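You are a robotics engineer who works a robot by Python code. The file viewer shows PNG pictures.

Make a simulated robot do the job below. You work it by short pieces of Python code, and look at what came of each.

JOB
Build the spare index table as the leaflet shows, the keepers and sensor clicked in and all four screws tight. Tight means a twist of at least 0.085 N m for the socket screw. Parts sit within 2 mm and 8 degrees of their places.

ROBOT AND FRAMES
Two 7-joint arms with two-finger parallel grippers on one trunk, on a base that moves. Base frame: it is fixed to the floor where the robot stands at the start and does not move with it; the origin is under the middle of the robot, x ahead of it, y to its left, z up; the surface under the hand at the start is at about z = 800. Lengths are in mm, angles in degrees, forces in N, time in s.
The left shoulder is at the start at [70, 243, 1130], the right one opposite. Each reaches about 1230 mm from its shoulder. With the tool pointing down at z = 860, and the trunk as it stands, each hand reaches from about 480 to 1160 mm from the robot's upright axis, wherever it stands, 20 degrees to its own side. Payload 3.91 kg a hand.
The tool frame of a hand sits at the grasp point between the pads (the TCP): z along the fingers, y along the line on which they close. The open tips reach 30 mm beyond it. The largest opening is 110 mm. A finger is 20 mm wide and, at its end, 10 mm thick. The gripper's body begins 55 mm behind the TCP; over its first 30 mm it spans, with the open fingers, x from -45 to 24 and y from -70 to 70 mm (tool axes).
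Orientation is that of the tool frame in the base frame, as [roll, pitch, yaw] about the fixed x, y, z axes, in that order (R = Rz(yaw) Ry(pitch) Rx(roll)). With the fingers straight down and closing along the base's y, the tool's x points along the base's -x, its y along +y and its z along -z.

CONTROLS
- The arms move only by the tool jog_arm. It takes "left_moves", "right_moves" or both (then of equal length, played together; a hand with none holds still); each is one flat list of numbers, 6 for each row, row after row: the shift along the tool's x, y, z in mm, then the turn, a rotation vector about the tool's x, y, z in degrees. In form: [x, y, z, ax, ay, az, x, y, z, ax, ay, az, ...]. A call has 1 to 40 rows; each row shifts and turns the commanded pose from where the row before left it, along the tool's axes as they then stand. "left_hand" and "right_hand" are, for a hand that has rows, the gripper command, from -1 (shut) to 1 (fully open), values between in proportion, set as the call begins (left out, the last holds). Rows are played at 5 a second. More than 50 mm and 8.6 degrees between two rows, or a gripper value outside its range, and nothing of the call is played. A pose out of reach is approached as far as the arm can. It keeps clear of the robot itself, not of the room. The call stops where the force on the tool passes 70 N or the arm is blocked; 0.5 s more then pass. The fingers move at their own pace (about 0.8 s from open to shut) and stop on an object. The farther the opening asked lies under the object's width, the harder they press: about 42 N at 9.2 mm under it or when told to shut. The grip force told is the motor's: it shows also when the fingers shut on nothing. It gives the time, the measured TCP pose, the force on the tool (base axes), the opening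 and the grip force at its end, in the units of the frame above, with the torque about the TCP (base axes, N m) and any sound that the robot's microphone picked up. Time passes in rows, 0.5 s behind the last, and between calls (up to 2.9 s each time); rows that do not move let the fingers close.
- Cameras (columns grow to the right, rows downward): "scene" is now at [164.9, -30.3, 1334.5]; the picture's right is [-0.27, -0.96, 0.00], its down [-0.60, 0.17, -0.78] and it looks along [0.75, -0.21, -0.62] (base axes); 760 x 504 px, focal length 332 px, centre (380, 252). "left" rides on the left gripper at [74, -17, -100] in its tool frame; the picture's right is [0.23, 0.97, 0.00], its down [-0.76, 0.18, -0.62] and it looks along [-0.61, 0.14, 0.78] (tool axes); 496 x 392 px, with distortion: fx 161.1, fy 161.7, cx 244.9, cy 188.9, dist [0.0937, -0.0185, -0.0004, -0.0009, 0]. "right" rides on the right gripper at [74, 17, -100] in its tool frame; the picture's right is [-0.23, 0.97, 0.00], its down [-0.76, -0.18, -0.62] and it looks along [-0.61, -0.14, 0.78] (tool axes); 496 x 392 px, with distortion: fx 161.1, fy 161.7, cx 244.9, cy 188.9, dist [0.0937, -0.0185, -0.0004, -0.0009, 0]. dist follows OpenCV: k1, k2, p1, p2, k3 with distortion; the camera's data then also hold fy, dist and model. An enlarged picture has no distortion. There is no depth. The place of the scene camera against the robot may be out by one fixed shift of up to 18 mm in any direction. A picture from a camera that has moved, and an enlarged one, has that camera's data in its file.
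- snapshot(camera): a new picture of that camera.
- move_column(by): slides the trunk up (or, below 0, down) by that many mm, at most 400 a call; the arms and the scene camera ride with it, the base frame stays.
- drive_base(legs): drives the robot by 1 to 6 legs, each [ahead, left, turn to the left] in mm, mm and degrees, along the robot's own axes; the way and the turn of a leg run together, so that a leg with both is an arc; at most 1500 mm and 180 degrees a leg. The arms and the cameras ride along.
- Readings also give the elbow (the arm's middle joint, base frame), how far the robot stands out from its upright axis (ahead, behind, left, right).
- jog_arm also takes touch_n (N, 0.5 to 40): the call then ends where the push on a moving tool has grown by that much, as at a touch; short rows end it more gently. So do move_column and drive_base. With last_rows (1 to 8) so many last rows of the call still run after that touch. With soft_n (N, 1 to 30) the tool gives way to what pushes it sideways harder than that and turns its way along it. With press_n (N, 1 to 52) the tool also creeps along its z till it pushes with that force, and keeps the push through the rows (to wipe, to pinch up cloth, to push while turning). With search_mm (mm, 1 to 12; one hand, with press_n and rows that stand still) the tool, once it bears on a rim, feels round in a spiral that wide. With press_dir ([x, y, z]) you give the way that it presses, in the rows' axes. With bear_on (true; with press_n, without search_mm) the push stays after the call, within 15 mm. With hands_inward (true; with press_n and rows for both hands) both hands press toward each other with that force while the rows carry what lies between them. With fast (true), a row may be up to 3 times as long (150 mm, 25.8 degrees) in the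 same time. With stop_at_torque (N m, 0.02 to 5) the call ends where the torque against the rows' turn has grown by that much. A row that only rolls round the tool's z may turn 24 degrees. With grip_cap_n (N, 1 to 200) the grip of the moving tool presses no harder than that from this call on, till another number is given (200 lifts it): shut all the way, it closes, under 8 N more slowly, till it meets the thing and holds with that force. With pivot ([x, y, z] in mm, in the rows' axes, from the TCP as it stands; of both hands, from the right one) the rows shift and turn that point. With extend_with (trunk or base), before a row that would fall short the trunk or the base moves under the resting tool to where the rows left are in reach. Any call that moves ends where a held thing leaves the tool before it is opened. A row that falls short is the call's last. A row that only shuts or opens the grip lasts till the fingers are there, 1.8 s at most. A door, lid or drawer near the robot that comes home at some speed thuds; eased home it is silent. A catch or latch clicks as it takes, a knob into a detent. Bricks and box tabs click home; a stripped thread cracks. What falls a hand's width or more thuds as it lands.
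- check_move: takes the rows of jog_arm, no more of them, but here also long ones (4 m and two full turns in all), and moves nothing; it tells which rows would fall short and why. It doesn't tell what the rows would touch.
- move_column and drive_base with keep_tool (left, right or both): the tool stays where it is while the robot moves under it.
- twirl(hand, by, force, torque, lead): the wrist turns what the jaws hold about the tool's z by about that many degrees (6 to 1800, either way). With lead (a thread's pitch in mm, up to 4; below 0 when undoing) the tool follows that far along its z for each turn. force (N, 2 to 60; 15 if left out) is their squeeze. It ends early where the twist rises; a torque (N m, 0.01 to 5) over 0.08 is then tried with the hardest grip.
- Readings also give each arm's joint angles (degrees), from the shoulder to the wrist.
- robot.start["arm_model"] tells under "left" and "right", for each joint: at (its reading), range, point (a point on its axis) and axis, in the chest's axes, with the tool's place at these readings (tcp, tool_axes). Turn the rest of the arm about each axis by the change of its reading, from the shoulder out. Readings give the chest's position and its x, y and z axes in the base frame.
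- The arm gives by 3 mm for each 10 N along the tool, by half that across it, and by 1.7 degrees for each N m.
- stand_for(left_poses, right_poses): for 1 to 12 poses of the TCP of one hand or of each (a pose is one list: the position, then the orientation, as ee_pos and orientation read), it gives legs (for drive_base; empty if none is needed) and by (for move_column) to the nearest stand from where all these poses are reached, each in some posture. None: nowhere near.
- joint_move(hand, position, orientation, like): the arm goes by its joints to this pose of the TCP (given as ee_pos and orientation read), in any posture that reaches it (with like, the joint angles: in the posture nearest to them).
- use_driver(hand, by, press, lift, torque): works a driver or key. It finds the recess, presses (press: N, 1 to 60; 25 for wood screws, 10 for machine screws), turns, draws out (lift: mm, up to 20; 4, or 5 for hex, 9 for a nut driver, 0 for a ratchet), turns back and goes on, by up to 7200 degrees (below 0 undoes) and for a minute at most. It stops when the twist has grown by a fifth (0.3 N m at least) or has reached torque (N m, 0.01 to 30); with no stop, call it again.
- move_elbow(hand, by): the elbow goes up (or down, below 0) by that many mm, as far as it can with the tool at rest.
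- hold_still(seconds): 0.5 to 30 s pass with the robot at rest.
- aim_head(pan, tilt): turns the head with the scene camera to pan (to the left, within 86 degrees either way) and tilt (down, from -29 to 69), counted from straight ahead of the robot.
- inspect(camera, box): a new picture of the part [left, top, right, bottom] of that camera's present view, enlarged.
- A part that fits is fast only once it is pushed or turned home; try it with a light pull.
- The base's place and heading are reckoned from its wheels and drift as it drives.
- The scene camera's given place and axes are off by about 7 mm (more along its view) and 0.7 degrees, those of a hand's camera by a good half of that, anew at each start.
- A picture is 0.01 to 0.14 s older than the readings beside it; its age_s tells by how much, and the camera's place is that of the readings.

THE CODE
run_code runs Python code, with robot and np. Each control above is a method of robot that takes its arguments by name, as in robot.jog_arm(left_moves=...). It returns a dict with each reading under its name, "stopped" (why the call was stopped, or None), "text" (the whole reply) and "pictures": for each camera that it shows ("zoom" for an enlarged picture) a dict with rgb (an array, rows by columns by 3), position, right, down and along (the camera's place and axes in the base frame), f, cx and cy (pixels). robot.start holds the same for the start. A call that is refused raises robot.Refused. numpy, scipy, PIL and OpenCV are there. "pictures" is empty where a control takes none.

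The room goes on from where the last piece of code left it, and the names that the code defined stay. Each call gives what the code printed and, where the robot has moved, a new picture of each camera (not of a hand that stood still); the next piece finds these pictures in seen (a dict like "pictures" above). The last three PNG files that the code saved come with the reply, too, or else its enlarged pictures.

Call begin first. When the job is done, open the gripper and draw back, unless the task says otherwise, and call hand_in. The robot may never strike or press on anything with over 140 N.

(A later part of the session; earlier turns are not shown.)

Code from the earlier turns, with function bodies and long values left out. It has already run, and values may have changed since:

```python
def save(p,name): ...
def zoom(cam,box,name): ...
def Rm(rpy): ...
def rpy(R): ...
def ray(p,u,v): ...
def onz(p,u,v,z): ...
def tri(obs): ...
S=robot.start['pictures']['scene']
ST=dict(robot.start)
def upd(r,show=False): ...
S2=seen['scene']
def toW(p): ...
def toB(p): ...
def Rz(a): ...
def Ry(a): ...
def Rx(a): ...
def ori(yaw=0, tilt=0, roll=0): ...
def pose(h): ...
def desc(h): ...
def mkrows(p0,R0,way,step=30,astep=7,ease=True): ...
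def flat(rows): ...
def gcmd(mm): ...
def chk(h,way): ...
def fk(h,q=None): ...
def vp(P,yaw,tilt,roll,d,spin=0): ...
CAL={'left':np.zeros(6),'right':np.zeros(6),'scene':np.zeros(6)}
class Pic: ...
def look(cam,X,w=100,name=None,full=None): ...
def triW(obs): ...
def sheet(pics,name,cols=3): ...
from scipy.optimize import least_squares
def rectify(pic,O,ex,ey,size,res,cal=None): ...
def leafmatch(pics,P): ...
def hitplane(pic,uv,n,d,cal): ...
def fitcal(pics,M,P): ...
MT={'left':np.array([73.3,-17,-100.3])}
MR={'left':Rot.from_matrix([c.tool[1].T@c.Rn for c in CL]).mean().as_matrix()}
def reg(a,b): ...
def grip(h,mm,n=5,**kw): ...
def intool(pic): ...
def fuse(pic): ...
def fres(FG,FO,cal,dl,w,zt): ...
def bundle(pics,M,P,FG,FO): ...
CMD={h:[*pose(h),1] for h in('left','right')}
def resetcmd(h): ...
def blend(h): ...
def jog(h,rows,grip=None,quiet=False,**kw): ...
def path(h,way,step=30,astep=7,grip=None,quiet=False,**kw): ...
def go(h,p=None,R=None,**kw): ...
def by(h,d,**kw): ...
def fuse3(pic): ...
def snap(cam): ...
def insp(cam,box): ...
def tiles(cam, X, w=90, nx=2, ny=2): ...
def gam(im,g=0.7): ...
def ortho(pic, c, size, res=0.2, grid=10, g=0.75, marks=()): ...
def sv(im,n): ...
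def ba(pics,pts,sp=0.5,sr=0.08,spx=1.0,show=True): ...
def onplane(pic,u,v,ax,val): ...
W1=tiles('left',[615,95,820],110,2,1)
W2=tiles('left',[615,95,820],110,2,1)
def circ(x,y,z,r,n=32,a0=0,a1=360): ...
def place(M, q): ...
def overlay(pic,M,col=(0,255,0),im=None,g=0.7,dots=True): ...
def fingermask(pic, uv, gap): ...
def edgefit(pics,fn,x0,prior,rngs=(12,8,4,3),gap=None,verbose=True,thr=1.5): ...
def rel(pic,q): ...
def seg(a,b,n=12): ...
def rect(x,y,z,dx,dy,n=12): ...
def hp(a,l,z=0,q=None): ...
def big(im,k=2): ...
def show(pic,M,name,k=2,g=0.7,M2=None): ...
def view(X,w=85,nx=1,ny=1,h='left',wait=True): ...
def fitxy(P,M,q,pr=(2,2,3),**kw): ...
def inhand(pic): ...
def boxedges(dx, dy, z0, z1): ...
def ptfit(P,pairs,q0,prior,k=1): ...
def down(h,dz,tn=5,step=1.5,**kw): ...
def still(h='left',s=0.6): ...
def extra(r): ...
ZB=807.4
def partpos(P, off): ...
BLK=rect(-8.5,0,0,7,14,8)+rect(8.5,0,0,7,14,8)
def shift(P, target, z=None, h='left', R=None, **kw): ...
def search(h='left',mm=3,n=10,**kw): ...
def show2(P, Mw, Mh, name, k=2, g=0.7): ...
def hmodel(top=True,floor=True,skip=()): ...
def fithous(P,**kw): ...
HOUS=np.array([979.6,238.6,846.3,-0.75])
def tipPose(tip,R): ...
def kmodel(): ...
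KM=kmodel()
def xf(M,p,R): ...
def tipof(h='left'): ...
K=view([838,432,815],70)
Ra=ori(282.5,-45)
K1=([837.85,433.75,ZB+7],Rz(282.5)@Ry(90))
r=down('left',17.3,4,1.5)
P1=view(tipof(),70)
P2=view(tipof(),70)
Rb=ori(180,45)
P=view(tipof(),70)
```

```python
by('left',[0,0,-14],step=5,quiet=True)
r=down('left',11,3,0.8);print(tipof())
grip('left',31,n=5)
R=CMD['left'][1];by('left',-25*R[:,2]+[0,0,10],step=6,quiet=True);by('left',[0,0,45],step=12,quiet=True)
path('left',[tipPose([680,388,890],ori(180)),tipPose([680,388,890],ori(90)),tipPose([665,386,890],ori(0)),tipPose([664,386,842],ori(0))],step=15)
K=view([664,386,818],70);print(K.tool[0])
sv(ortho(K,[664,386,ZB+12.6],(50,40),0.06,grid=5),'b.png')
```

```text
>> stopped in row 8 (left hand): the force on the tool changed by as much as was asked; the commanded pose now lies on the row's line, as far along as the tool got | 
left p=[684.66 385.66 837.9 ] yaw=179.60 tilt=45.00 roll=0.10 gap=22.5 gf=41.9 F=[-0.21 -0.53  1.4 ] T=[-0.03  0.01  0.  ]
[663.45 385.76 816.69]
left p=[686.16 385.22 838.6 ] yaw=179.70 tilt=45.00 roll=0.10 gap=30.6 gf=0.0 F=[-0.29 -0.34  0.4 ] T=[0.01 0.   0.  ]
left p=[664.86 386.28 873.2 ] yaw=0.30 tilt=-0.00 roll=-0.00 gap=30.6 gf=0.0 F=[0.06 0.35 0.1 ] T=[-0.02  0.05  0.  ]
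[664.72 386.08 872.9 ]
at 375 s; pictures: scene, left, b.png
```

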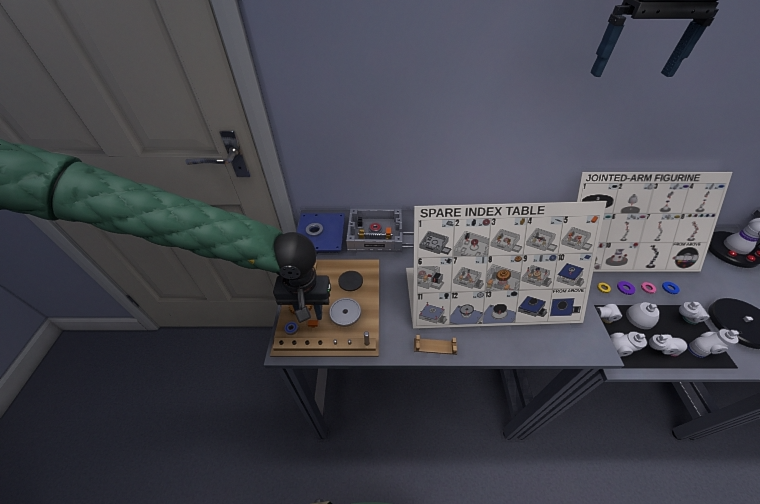

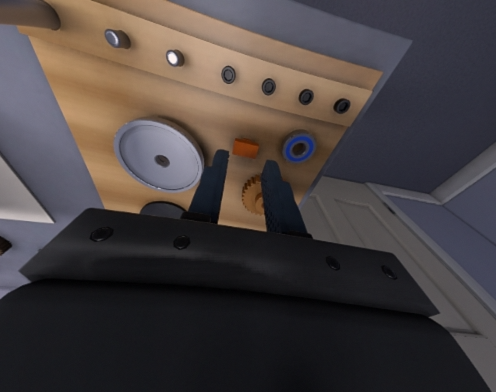

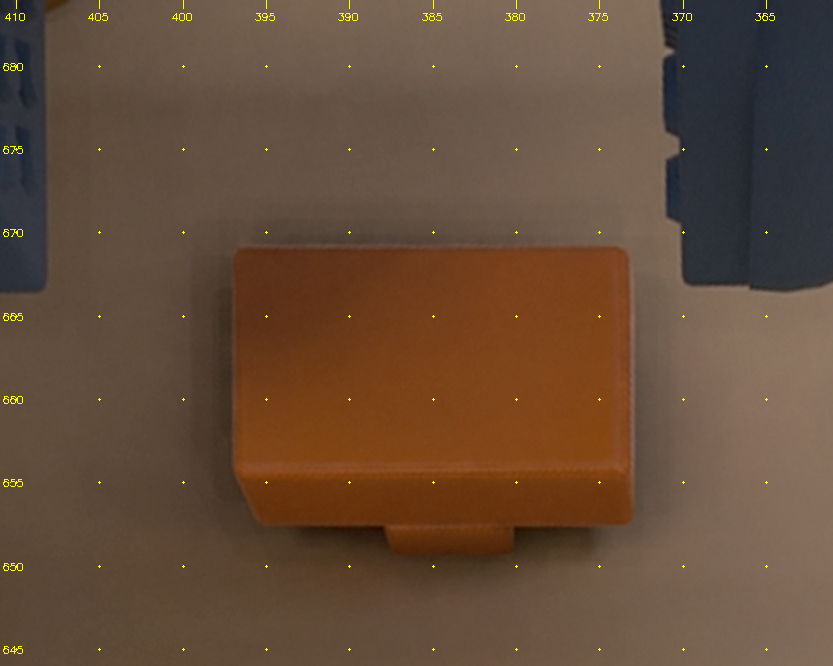

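```python
shift(K,[662.3,385.1],843.8,R=ori(-0.3),step=5,touch_n=4)
grip('left',0,n=8)
P1=view([663,386,816],70);zg=P1.tool[0][2];print(P1.tool[0])
by('left',[0,0,65],step=12)
kz=ZB+4.6-zg
tg=hp(-24.7,40.3)
path('left',[([860,340,920],ori(60)),([tg[0],tg[1],915],ori(89.25)),([tg[0],tg[1],877.5],ori(89.25))],step=25)
P=view(hp(-24.6,38,-5),60);print(P.tool[0],tg,kz)
show2(P,place(BLK+[seg([-12,-7,0],[-12,-7,-14]),seg([12,-7,0],[12,-7,-14])],[tg[0],tg[1],837.3,HOUS[3]]),place(KM,[0,0,kz,0]),'a.png');
```

```text
left p=[660.09 384.96 844.1 ] yaw=0.30 tilt=-0.00 roll=-0.00 gap=30.6 gf=0.0 F=[-0.33  0.51 -0.2 ] T=[-0.01 -0.02 -0.02]
left p=[661.11 384.87 842.5 ] yaw=-0.30 tilt=-0.10 roll=0.20 gap=22.4 gf=41.5 F=[ 0.25 -0.33  0.6 ] T=[-0.03  0.04  0.03]
[661.7  385.11 843.34]
left p=[662.84 385.4  908.  ] yaw=-0.30 tilt=-0.10 roll=0.00 gap=22.4 gf=42.0 F=[-0.02 -1.21  0.4 ] T=[ 0.04  0.02 -0.01]
left p=[954.32 279.   876.7 ] yaw=89.60 tilt=-0.30 roll=-0.40 gap=22.4 gf=42.2 F=[ 0.07 -0.41 -0.5 ] T=[0.01 0.01 0.04]
[955.34 279.53 877.25] [955.43 279.22 846.3 ] -31.343552126181635
at 386 s; pictures: scene, left, a.png
```

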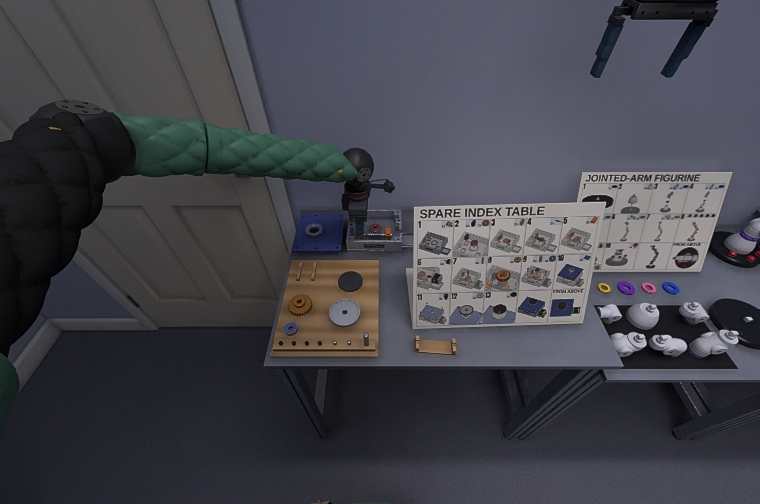

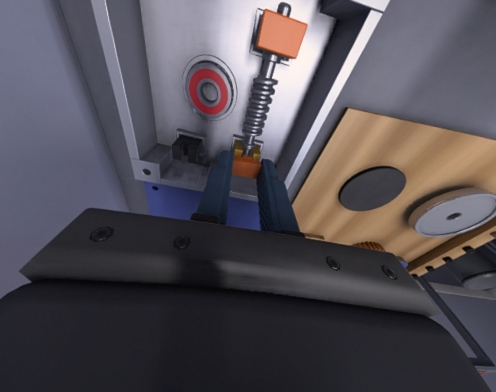

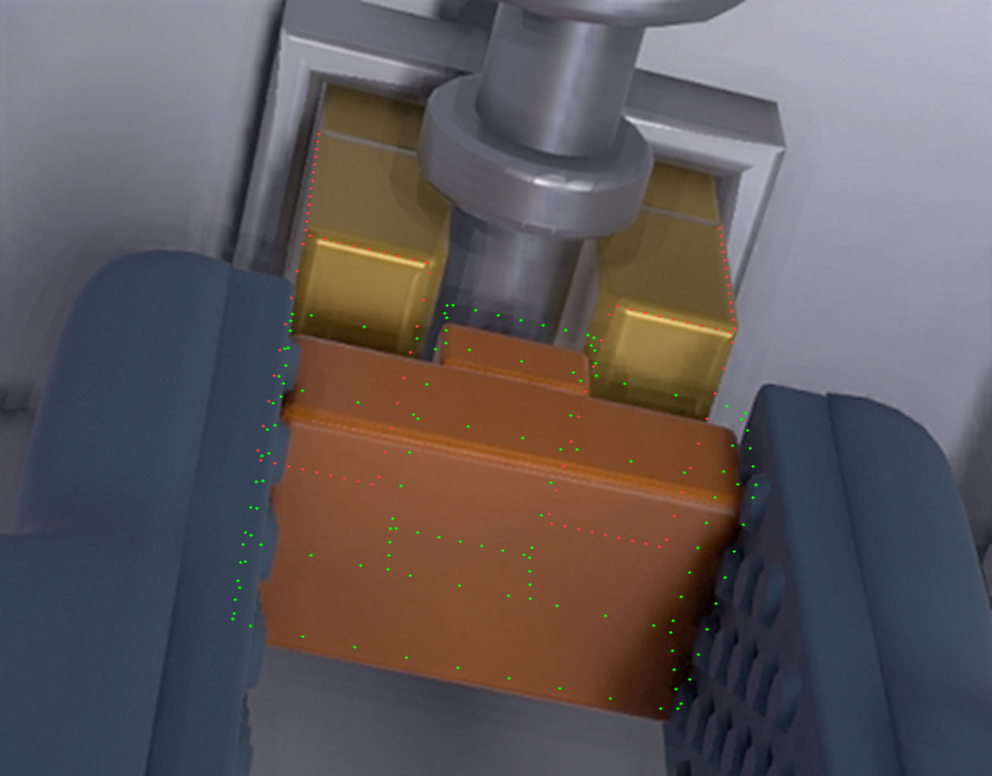

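```python
shift(P,[955.2,278.1],875.5)
r=down('left',11,6,1);still()
P=view(hp(-24.6,38,-5),60);print(P.tool[0],'shoulder z',P.tool[0][2]+kz);sv(big(gam(P.rgb)),'a.png')
```

```text
left p=[955.99 278.42 874.8 ] yaw=89.60 tilt=-0.30 roll=-0.40 gap=22.4 gf=41.8 F=[1.3  0.02 0.4 ] T=[ 0.01 -0.02  0.01]
  >> stopped in row 11 (left hand): the force on the tool changed by as much as was asked; the commanded pose now lies on the row's line, as far along as the tool got | heard: snap
left p=[955.49 279.07 868.9 ] yaw=89.40 tilt=-0.10 roll=0.00 gap=22.4 gf=42.4 F=[-0.54  0.74  1.4 ] T=[-0.02  0.01  0.  ]
left p=[955.49 279.07 868.9 ] yaw=89.40 tilt=-0.10 roll=0.00 gap=22.4 gf=42.1 F=[-1.02 -0.66  1.3 ] T=[ 0.04  0.05 -0.01] 
[955.62 278.32 868.79] shoulder z 837.4453659630891
at 391 s; pictures: scene, left, a.png
```

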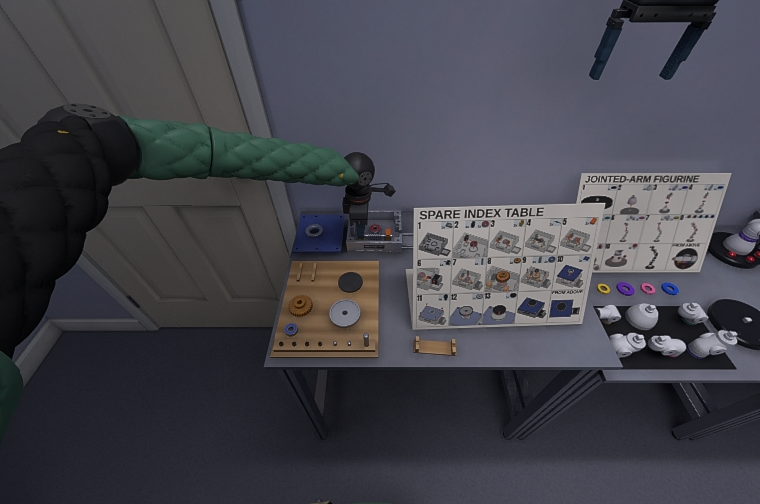

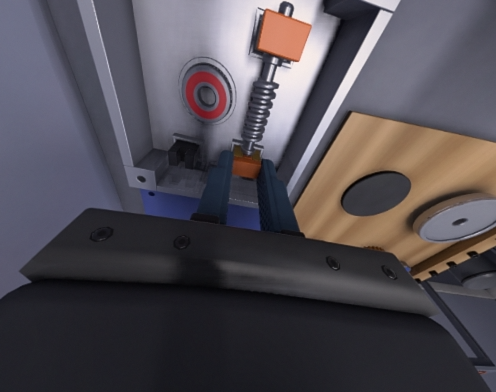

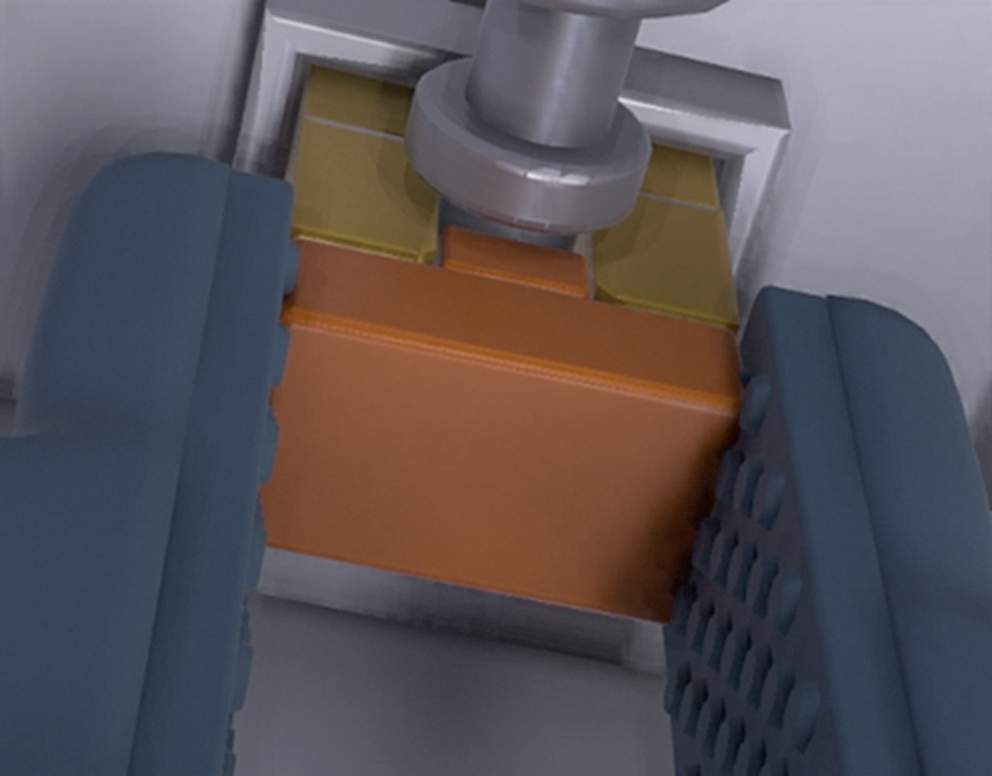

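```python
r=down('left',4,9,1)
grip('left',30,n=4)
by('left',[0,0,45],step=12)
path('left',[([965,215,935],ori(45)),([985,160,925],ori(0))],grip=1)
M1=view(hp(-24,-95,-25),110,2,2)
go('left',[960,130,925]);M2=view(hp(-24,-105,-25),110,2,2)
sheet([gam(M1.rgb),gam(M2.rgb)],'a.png',2);print(M1.rgb.shape,M2.rgb.shape)
go('left',[940,300,960])
Rv=look('right',[1000,-270,810],70);sv(big(gam(Rv.rgb)),'b.png');sv(ortho(Rv,[1000,-250,820],(250,250),0.3,grid=20),'c.png')
```

```text
>> stopped in row 4 (left hand): the force on the tool changed by as much as was asked; the commanded pose now lies on the row's line, as far along as the tool got | 
left p=[955.53 278.98 868.9 ] yaw=89.40 tilt=-0.10 roll=0.00 gap=22.4 gf=42.2 F=[-1.01  0.32  2.1 ] T=[0.04 0.04 0.  ]
left p=[955.68 277.63 869.2 ] yaw=89.40 tilt=-0.00 roll=0.10 gap=29.7 gf=0.0 F=[0.27 0.12 0.2 ] T=[0.01 0.   0.02]
left p=[955.77 278.43 912.  ] yaw=89.40 tilt=-0.00 roll=0.00 gap=29.7 gf=0.0 F=[0.18 0.08 0.2 ] T=[-0.01  0.04 -0.01]
left p=[984.76 159.38 924.5 ] yaw=0.00 tilt=-0.10 roll=-0.00 gap=110.2 gf=0.1 F=[ 0.02  0.45 -0.5 ] T=[-0.   -0.02 -0.01]
left p=[959.41 129.21 925.  ] yaw=0.10 tilt=-0.00 roll=0.00 gap=110.2 gf=0.1 F=[-0.54 -0.02  0.1 ] T=[-0.04 -0.06  0.01]
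(699, 936, 3) (703, 934, 3)
left p=[940.17 300.64 959.5 ] yaw=-0.10 tilt=-0.00 roll=-0.00 gap=110.2 gf=0.0 F=[-0.28  0.64 -0.4 ] T=[-0.02  0.   -0.02]
at 402 s; pictures: scene, left, a.png, b.png, c.png
```

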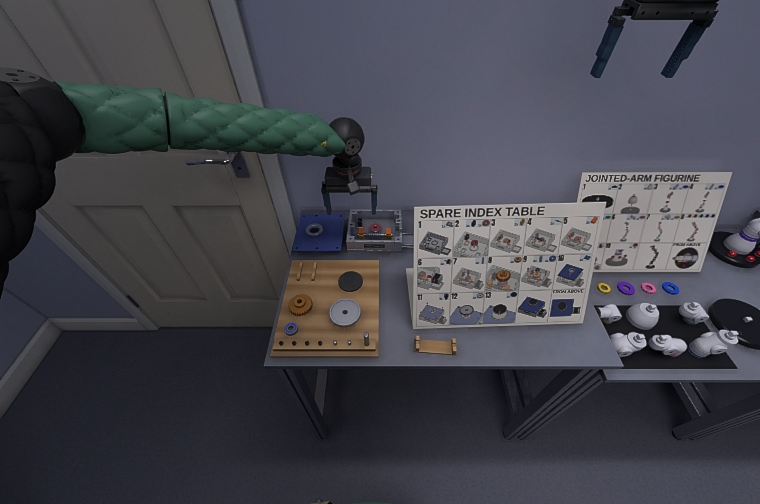

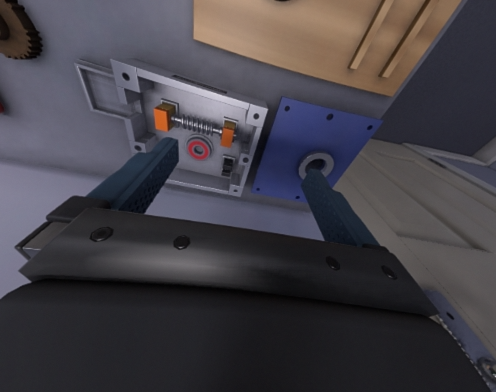

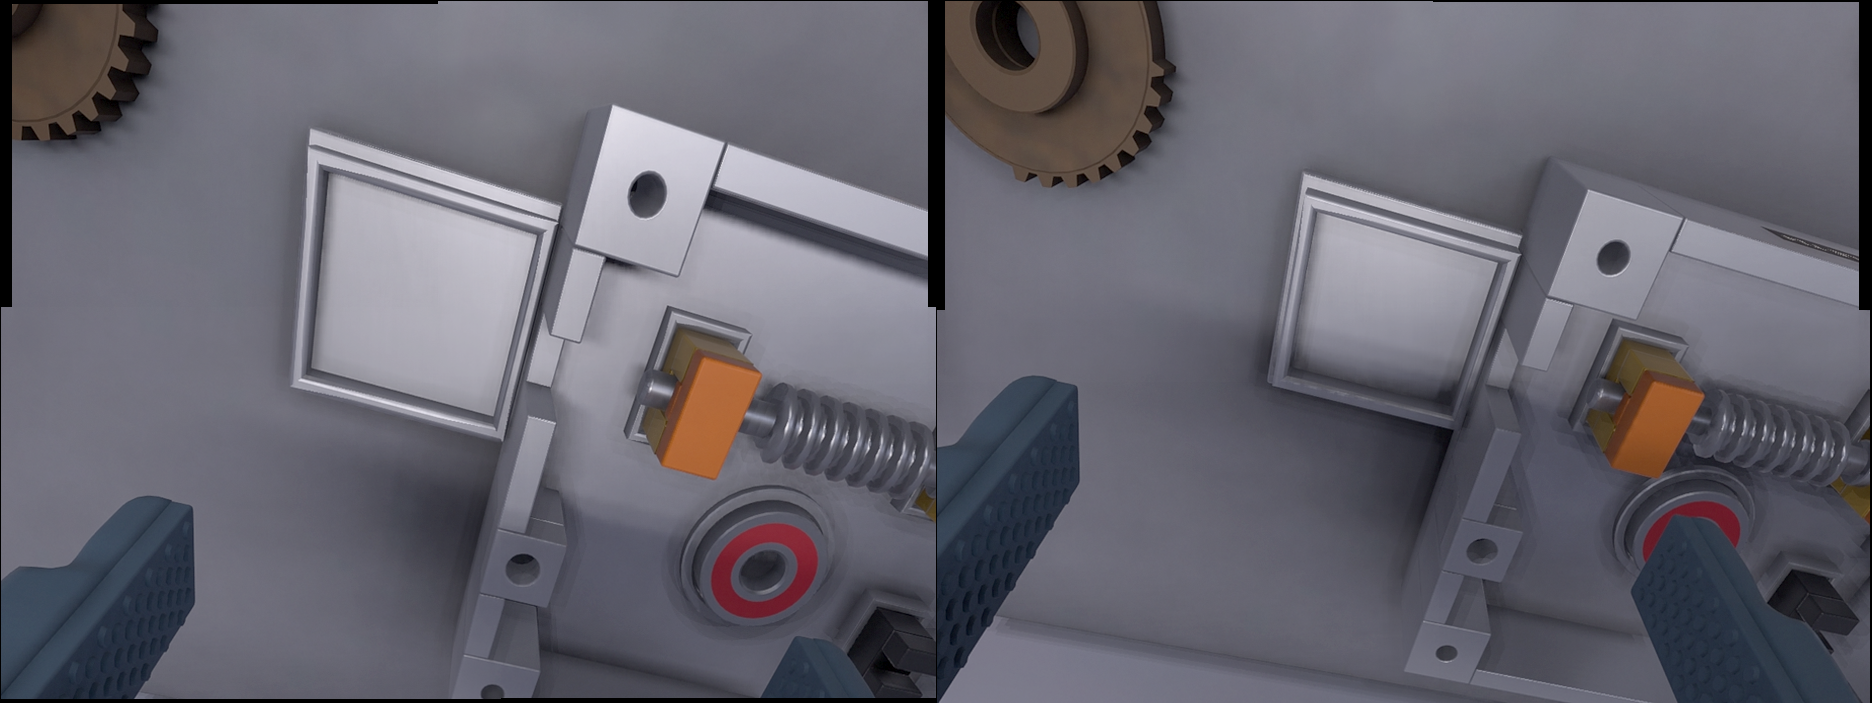

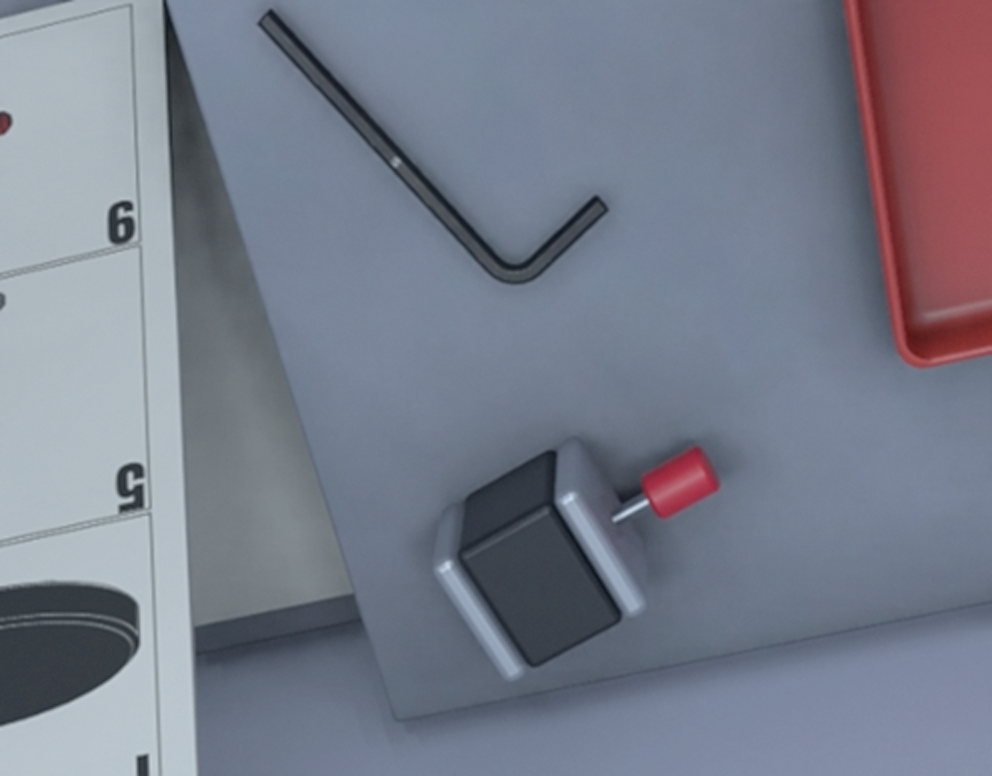

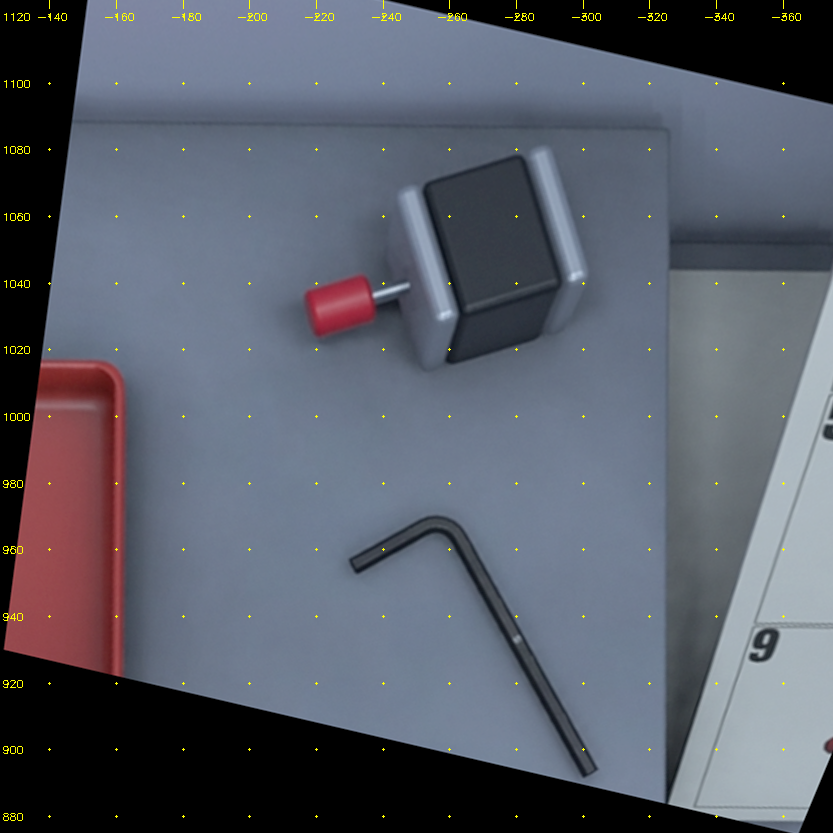

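```python
S0=Pic('scene',S);S2p=Pic('scene',S2)
print('L2 TL',triW([(S0,571,158),(S2p,582,172)]),'TR',S2p.onz(732,172,1070),'BR',S2p.onz(702,270,805))
print('L1 TR',triW([(S0,577,161),(S2p,605,202)]),'BR',triW([(S0,560,308),(S2p,584,322)]))
print(triW([(W1,603,356),(W2,578,703-391)]))
Ms=[]
FGR=[]
for g in (110,80,50):
    grip('right',g,quiet=True); gap=ST['right_finger_gap']; full=snap('right'); p,R=pose('right')
    two=[look('right',p+R@np.array([0,s*(gap/2+3),15]),80,full=full) for s in(-1,1)]
    FGR.append((gap,two));Ms.append((R.T@(full.on-p),R.T@full.Rn));print(gap,Ms[-1][0])
sheet([gam(FGR[i][1][j].rgb) for j in(0,1) for i in range(3)],'a.png',3)
MT['right']=np.array([73.5,17,-100.3])
Mx=np.diag([1,-1,1]);MR['right']=Mx@MR['left']@np.diag([-1,1,1]);print(MR['right'],Ms[0][1])
```

```text
L2 TL (array([1051.18, -342.3 ,  984.88]), [1.12, 1.12]) TR [ 928.3  -608.67 1070.  ] BR [ 841.73 -674.08  805.  ]
L1 TR (array([ 814.01, -254.12, 1073.67]), [0.16, 0.16]) BR (array([ 669.35, -267.  ,  819.25]), [0.47, 0.47])
(array([654.35, 144.14, 804.84]), [0.77, 0.77])
110.0 [  72.21   19.04 -100.27]
80.0 [  72.28   18.55 -100.34]
49.8 [  72.15   18.49 -100.34]
[[-0.23 -0.76 -0.61]
 [ 0.97 -0.18 -0.14]
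 [-0.   -0.62  0.78]] [[-0.23 -0.76 -0.61]
 [ 0.97 -0.18 -0.14]
 [ 0.   -0.62  0.78]]
at 407 s; pictures: scene, right, a.png
```

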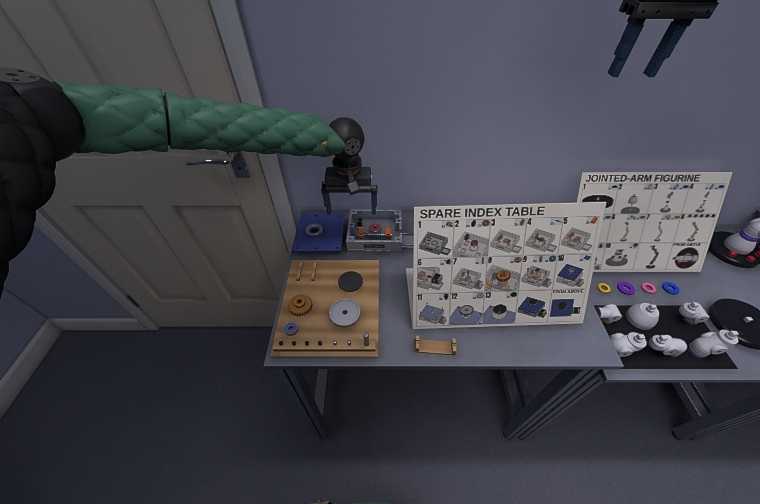

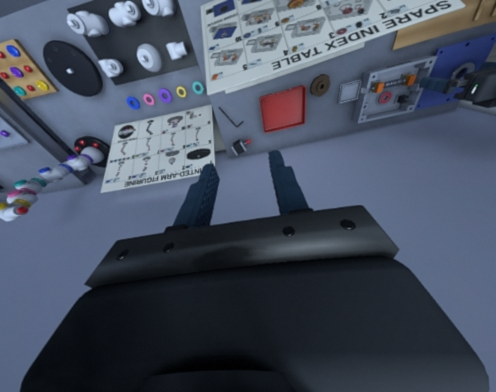

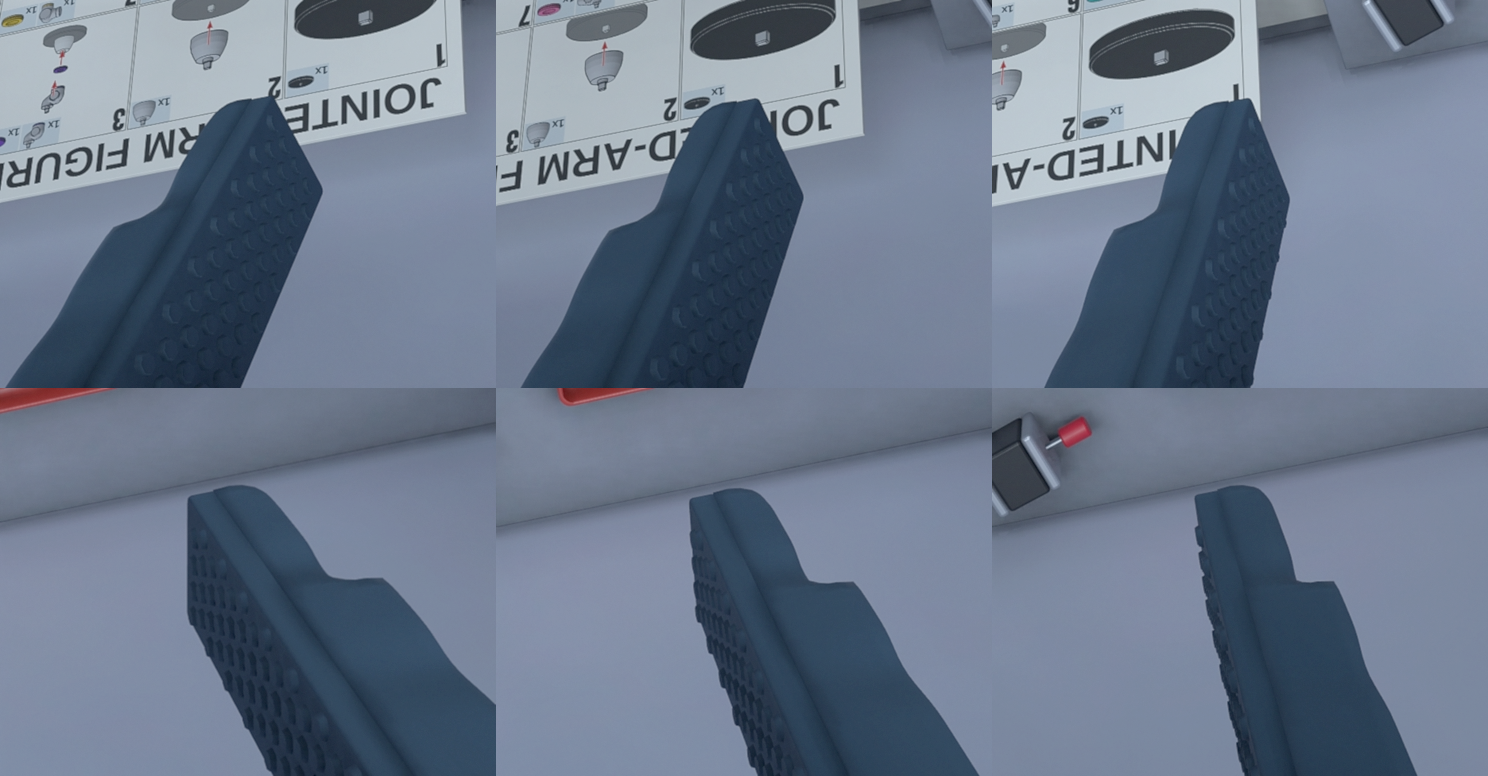

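```python
FOR=[(0,0,1,272,96),(0,0,-1,323,190),(0,1,1,188,107),(0,1,-1,188,231),(1,0,1,261,98),(1,0,-1,307,197),(1,1,1,193,112),(2,0,1,257,98),(2,0,-1,298,200),(2,1,1,203,107)]
s=least_squares(lambda x:np.r_[fres(FGR,FOR,x,0.96,9.43,29.9).ravel()/1.5,x[:3]/4,x[3:]/0.3],np.zeros(6));print(s.x,np.round(s.fun[:20]*1.5,1))
CAL['right']=s.x
r=upd(robot.move_column(by=140));print(extra(r))
for h in('left','right'): resetcmd(h)
print(desc('left'),desc('right'))
r=go('right',[960,-240,1220],ori(17,10),grip=gcmd(62));print([l for l in r['text'].split('\n') if 'allow' in l],fk('right')[0][[1,3,5]])
Ra_=view([1030,-300,880],110,2,2,h='right')
go('right',[940,-180,1180]);Rb_=view([1030,-300,880],110,2,2,h='right')
sheet([gam(Ra_.rgb),gam(Rb_.rgb)],'a.png',2);print(Ra_.rgb.shape,Rb_.rgb.shape)
```

```text
[ 2.74 -0.71 -5.05  0.17 -0.03 -0.7 ] [ 0.1  1.  -1.3  0.2  0.3  2.4  0.6 -5.   0.5  1.3 -0.7 -0.8  0.7 -0.3  1.2  0.9 -0.9 -1.5 -0.7  1.5]

left p=[ 940.72  299.9  1099.1 ] yaw=0.10 tilt=-0.10 roll=-0.00 gap=110.2 gf=0.1 F=[0.73 1.08 0.1 ] T=[ 0.02  0.03 -0.01] right p=[ 856.31 -203.06 1481.2 ] yaw=0.10 tilt=-0.40 roll=0.30 gap=49.8 gf=0.1 F=[-0.22  0.01 -0.1 ] T=[ 0.01 -0.01  0.03]
right p=[ 959.61 -241.41 1222.5 ] yaw=16.80 tilt=10.20 roll=-0.10 gap=62.0 gf=0.1 F=[-0.29 -0.34  0.  ] T=[-0.03  0.01 -0.01]
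["right joints allow a turn about the tool's z of: [340.0, 0.0]"] [[ 179.28  -17.19 1496.64]
 [ 466.74 -466.94 1402.47]
 [ 917.22 -249.2  1417.75]]
right p=[ 939.21 -181.25 1181.3 ] yaw=16.80 tilt=10.30 roll=-0.20 gap=62.0 gf=0.0 F=[ 0.34 -0.29  0.9 ] T=[-0.    0.01  0.01]
(699, 930, 3) (703, 920, 3)
at 414 s; pictures: scene, right, left, a.png
```

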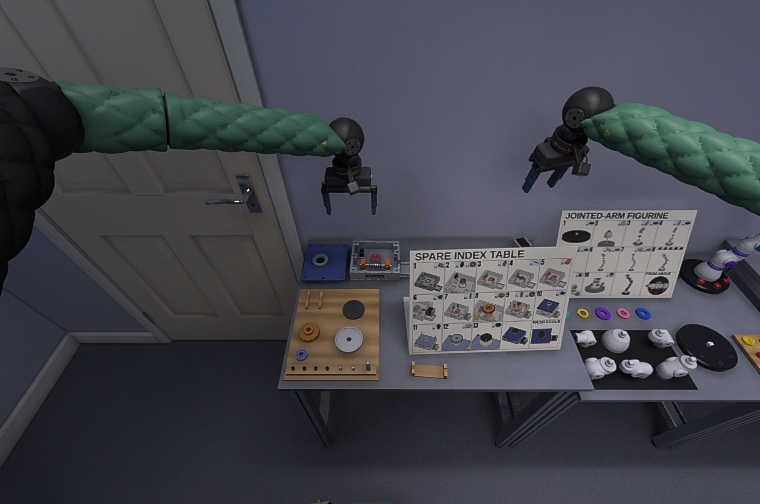

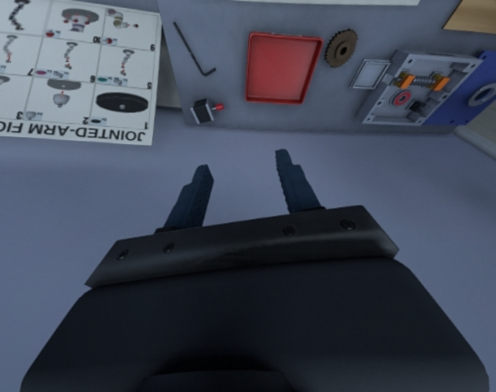

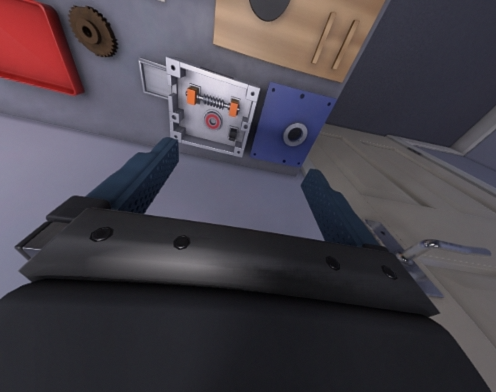

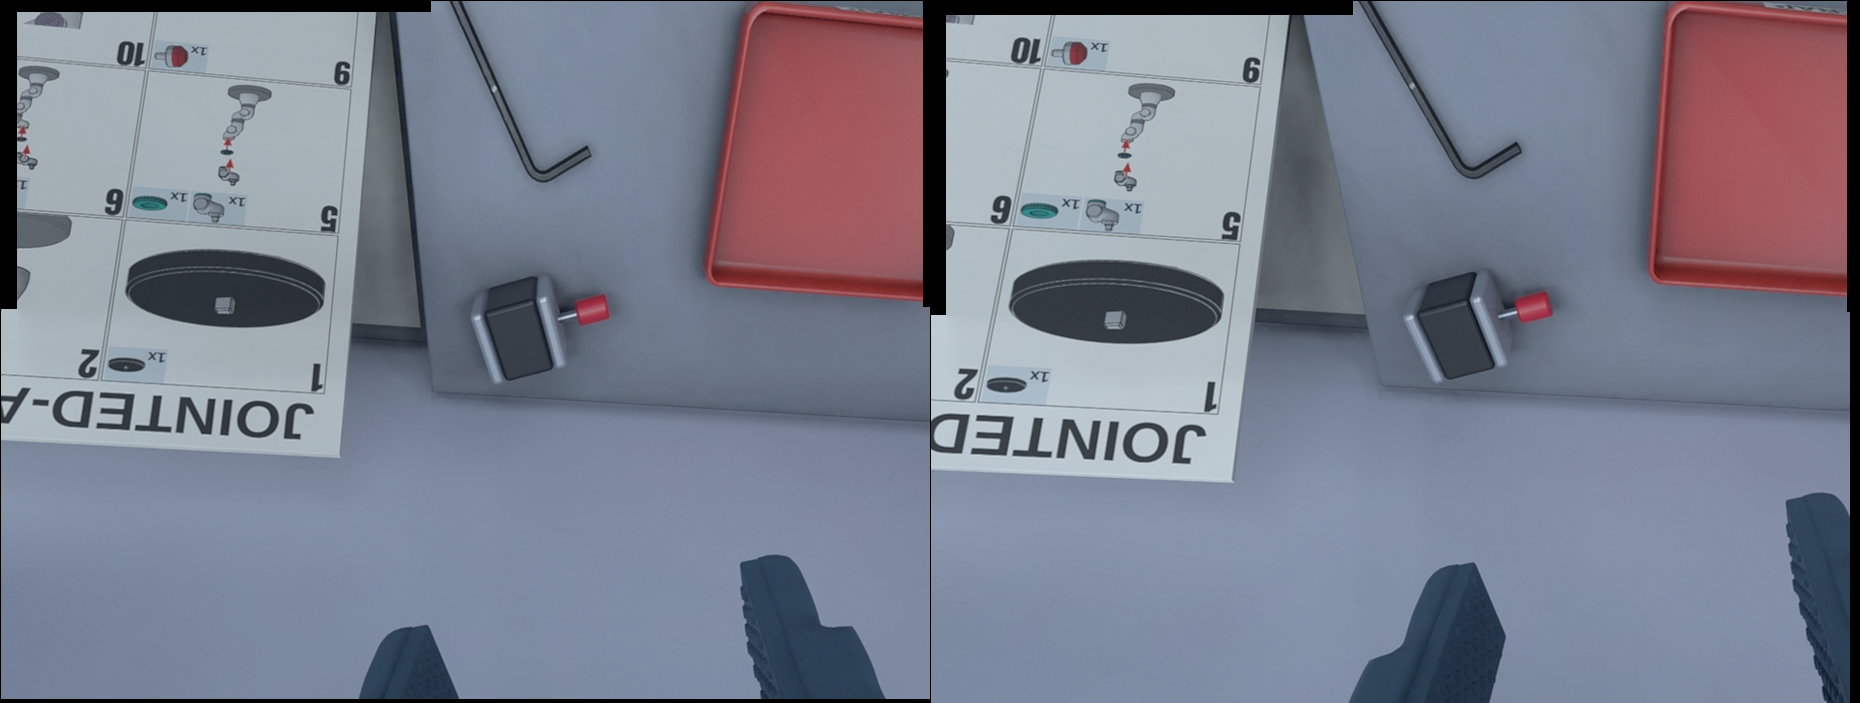

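```python
o=930
for n,a,b in [('L2TL',(340,457),(1234-o,481)),('L2mid',(338,235),(1239-o,243)),('L2low',(351,89),(1261-o,87)),('tBR',(435,391),(1381-o,385)),('m_fr',(485,311),(1416-o,312)),('m_fl',(536,299),(1469-o,299)),('m_bl',(553,371),(1495-o,368)),('m_br',(505,381),(1446-o,379)),('cpl',(608,306),(1551-o,302))]:
    print(n,triW([(Ra_,*a),(Rb_,*b)]))
sv(ortho(Rb_,[1040,-265,842],(120,100),0.15,grid=10),'a.png')
for yaw,t in((17,15),(17,25),(17,35),(-163,-15),(-163,-25)):
    R=ori(yaw,t);print(yaw,t,chk('right',[(np.array([960,-240,1150]),ori(yaw/2,t)),tipPose([1020,-260,1000],R),tipPose([1044,-270,835],R)]))
```

```text
L2TL (array([1047.79, -347.77,  979.64]), [0.01, 0.01])
L2mid (array([ 984.08, -356.64,  881.91]), [0.1, 0.1])
L2low (array([ 939.97, -357.91,  801.9 ]), [0.06, 0.06])
tBR (array([1094.47, -329.08,  799.2 ]), [0.14, 0.14])
m_fr (array([1028.58, -289.74,  839.45]), [0.07, 0.07])
m_fl (array([1021.7 , -260.48,  834.82]), [0.05, 0.05])
m_bl (array([1063.49, -249.69,  829.66]), [0.38, 0.38])
m_br (array([1070.96, -279.58,  831.68]), [0.11, 0.11])
cpl (array([1031.52, -216.73,  807.55]), [0.17, 0.17])
17 15 right hand would fall short: row 2, 3 (row 2: joint 7 at its end (1 is at the shoulder); short by 7.0 mm and 0.0 degrees; another posture of the arm reaches the last pose; with extend_with the robot looks for a place from which the rows are in reach)
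17 25 right hand would fall short: row 3 (row 3: joint 7 at its end (1 is at the shoulder); short by 104.0 mm and 0.0 degrees; another posture of the arm reaches the last pose; with extend_with the robot looks for a place from which the rows are in reach)
17 35 right hand would fall short: row 3 (row 3: joint 7 at its end (1 is at the shoulder); short by 42.0 mm and 0.0 degrees; another posture of the arm reaches the last pose; with extend_with the robot looks for a place from which the rows are in reach)
-163 -15 every row is in reach
-163 -25 every row is in reach
at 414 s; pictures: scene, a.png
```

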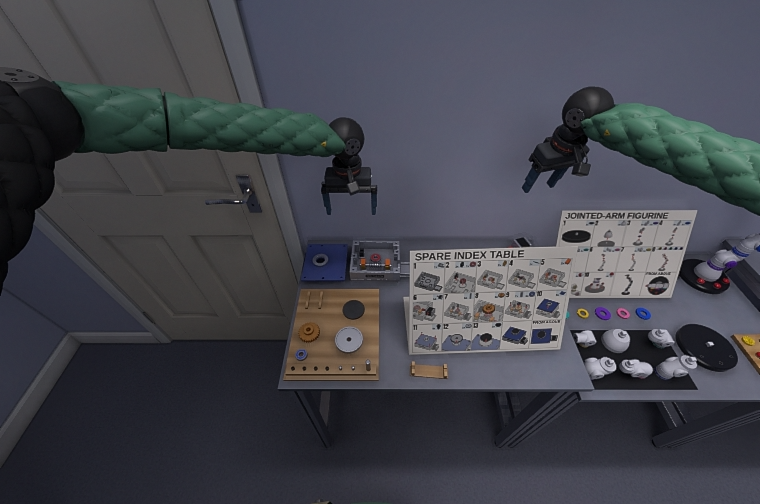

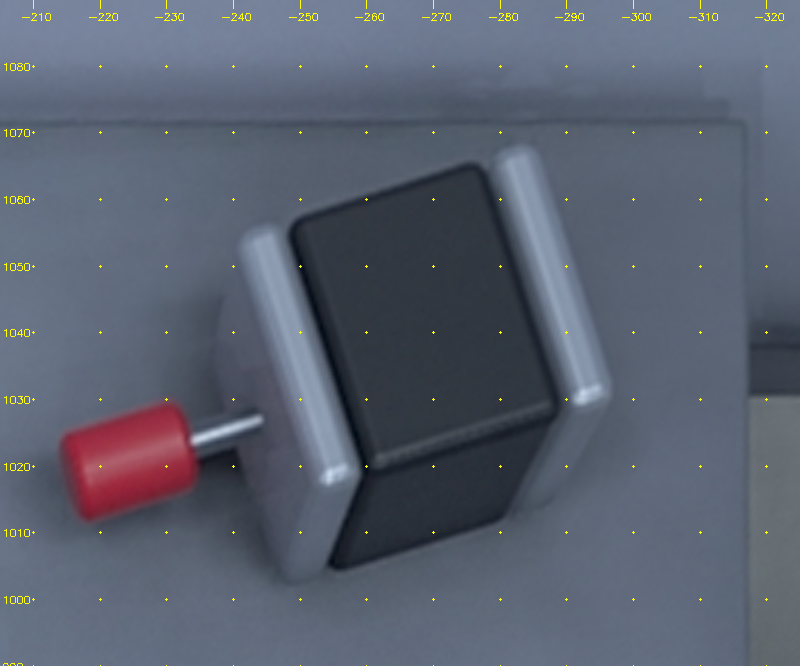

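```python
OBS=np.concatenate([seg([814,160,1072],[814,-258,1074],60),seg([814,-256,1074],[660,-268,805],30),seg([814,156,1072],[655,146,805],30),seg([1049,-343,984],[1049,-760,984],40),seg([1049,-343,984],[935,-350,790],20)])
def clear(h):
    J=fk(h)[0];out=[]
    for a,b in((J[1],J[3]),(J[3],J[5]),(J[5],J[7])):
        t=((OBS-a)@(b-a)/np.dot(b-a,b-a)).clip(0,1);d=np.linalg.norm(OBS-a-t[:,None]*(b-a),axis=1);out.append((round(d.min()),round(float(t[d.argmin()]),2)))
    return out,J[3].round(),J[5].round()
print(clear('right'),ST['right_joint angles'])
for yaw,t in((12,12),(8,12),(4,12),(0,12),(-5,12)):
    R=ori(yaw,t);print(yaw,t,chk('right',[tipPose([1020,-260,1150],R),tipPose([1030,-265,1000],R),tipPose([1043,-268,831],R)])[:150])
```

```text
([(500, 1.0), (302, 0.8), (166, 1.0)], array([ 476., -457., 1378.]), array([ 899., -190., 1375.])) [67.1, 58.1, -71.0, 96.5, -106.0, 80.5, -160.1]
12 12 right hand would fall short: row 3 (row 3: joint 7 at its end (1 is at the shoulder); short by 97.0 mm and 0.0 degrees; another posture of the arm rea
8 12 right hand would fall short: row 3 (row 3: joint 7 at its end (1 is at the shoulder); short by 20.0 mm and 0.0 degrees; another posture of the arm rea
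4 12 every row is in reach
0 12 every row is in reach
-5 12 every row is in reach
at 414 s; pictures: scene
```

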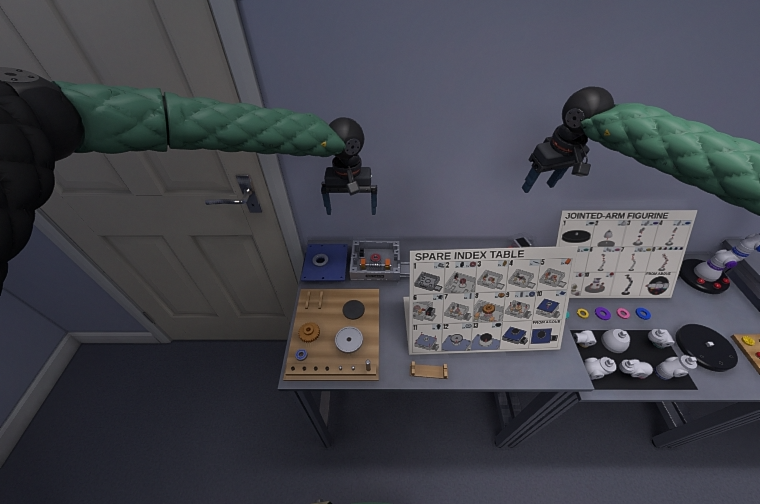

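```python
R=ori(2,12)
path('right',[tipPose([1020,-245,1120],R)],grip=gcmd(80));print(clear('right'))
for z in (1040,980,930):
    r=path('right',[tipPose([1035,-252,z],R)],step=20,touch_n=8);c=clear('right');print(c,ST['right_joint angles'])
    if r['stopped'] or c[0][1][0]<125: break
Rc_=view([1040,-285,850],100,2,2,h='right');sv(gam(Rc_.rgb),'a.png')
```

```text
right p=[1014.83 -245.66 1148.8 ] yaw=2.30 tilt=12.00 roll=0.10 gap=79.8 gf=0.0 F=[ 0.72  0.1  -0.7 ] T=[ 0.01 -0.02 -0.02]
([(464, 1.0), (283, 0.74), (212, 1.0)], array([ 502., -433., 1365.]), array([ 966., -245., 1345.]))
right p=[1030.29 -252.33 1070.9 ] yaw=2.30 tilt=12.00 roll=-0.00 gap=79.8 gf=0.1 F=[ 0.83 -0.4   0.1 ] T=[-0.    0.01  0.01]
([(432, 1.0), (222, 0.75), (141, 1.0)], array([ 513., -415., 1335.]), array([ 981., -253., 1267.])) [63.4, 51.2, -71.7, 76.0, -110.1, 71.4, -157.9]
right p=[1029.69 -252.7  1009.3 ] yaw=2.30 tilt=12.00 roll=-0.00 gap=79.8 gf=0.1 F=[-0.68  0.8  -0.1 ] T=[-0.01  0.01  0.03]
([(410, 1.0), (172, 0.75), (102, 1.0)], array([ 515., -402., 1311.]), array([ 981., -254., 1204.])) [60.4, 49.3, -72.7, 72.3, -111.2, 67.0, -159.0]
right p=[1030.16 -253.04  959.4 ] yaw=2.30 tilt=12.00 roll=-0.00 gap=79.8 gf=0.1 F=[ 0.19  0.3  -0.6 ] T=[0.02 0.01 0.  ]
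([(390, 1.0), (134, 0.74), (93, 1.0)], array([ 520., -388., 1291.]), array([ 982., -253., 1154.])) [58.2, 47.2, -73.4, 68.5, -111.8, 63.5, -160.2]
at 425 s; pictures: scene, right, a.png
```

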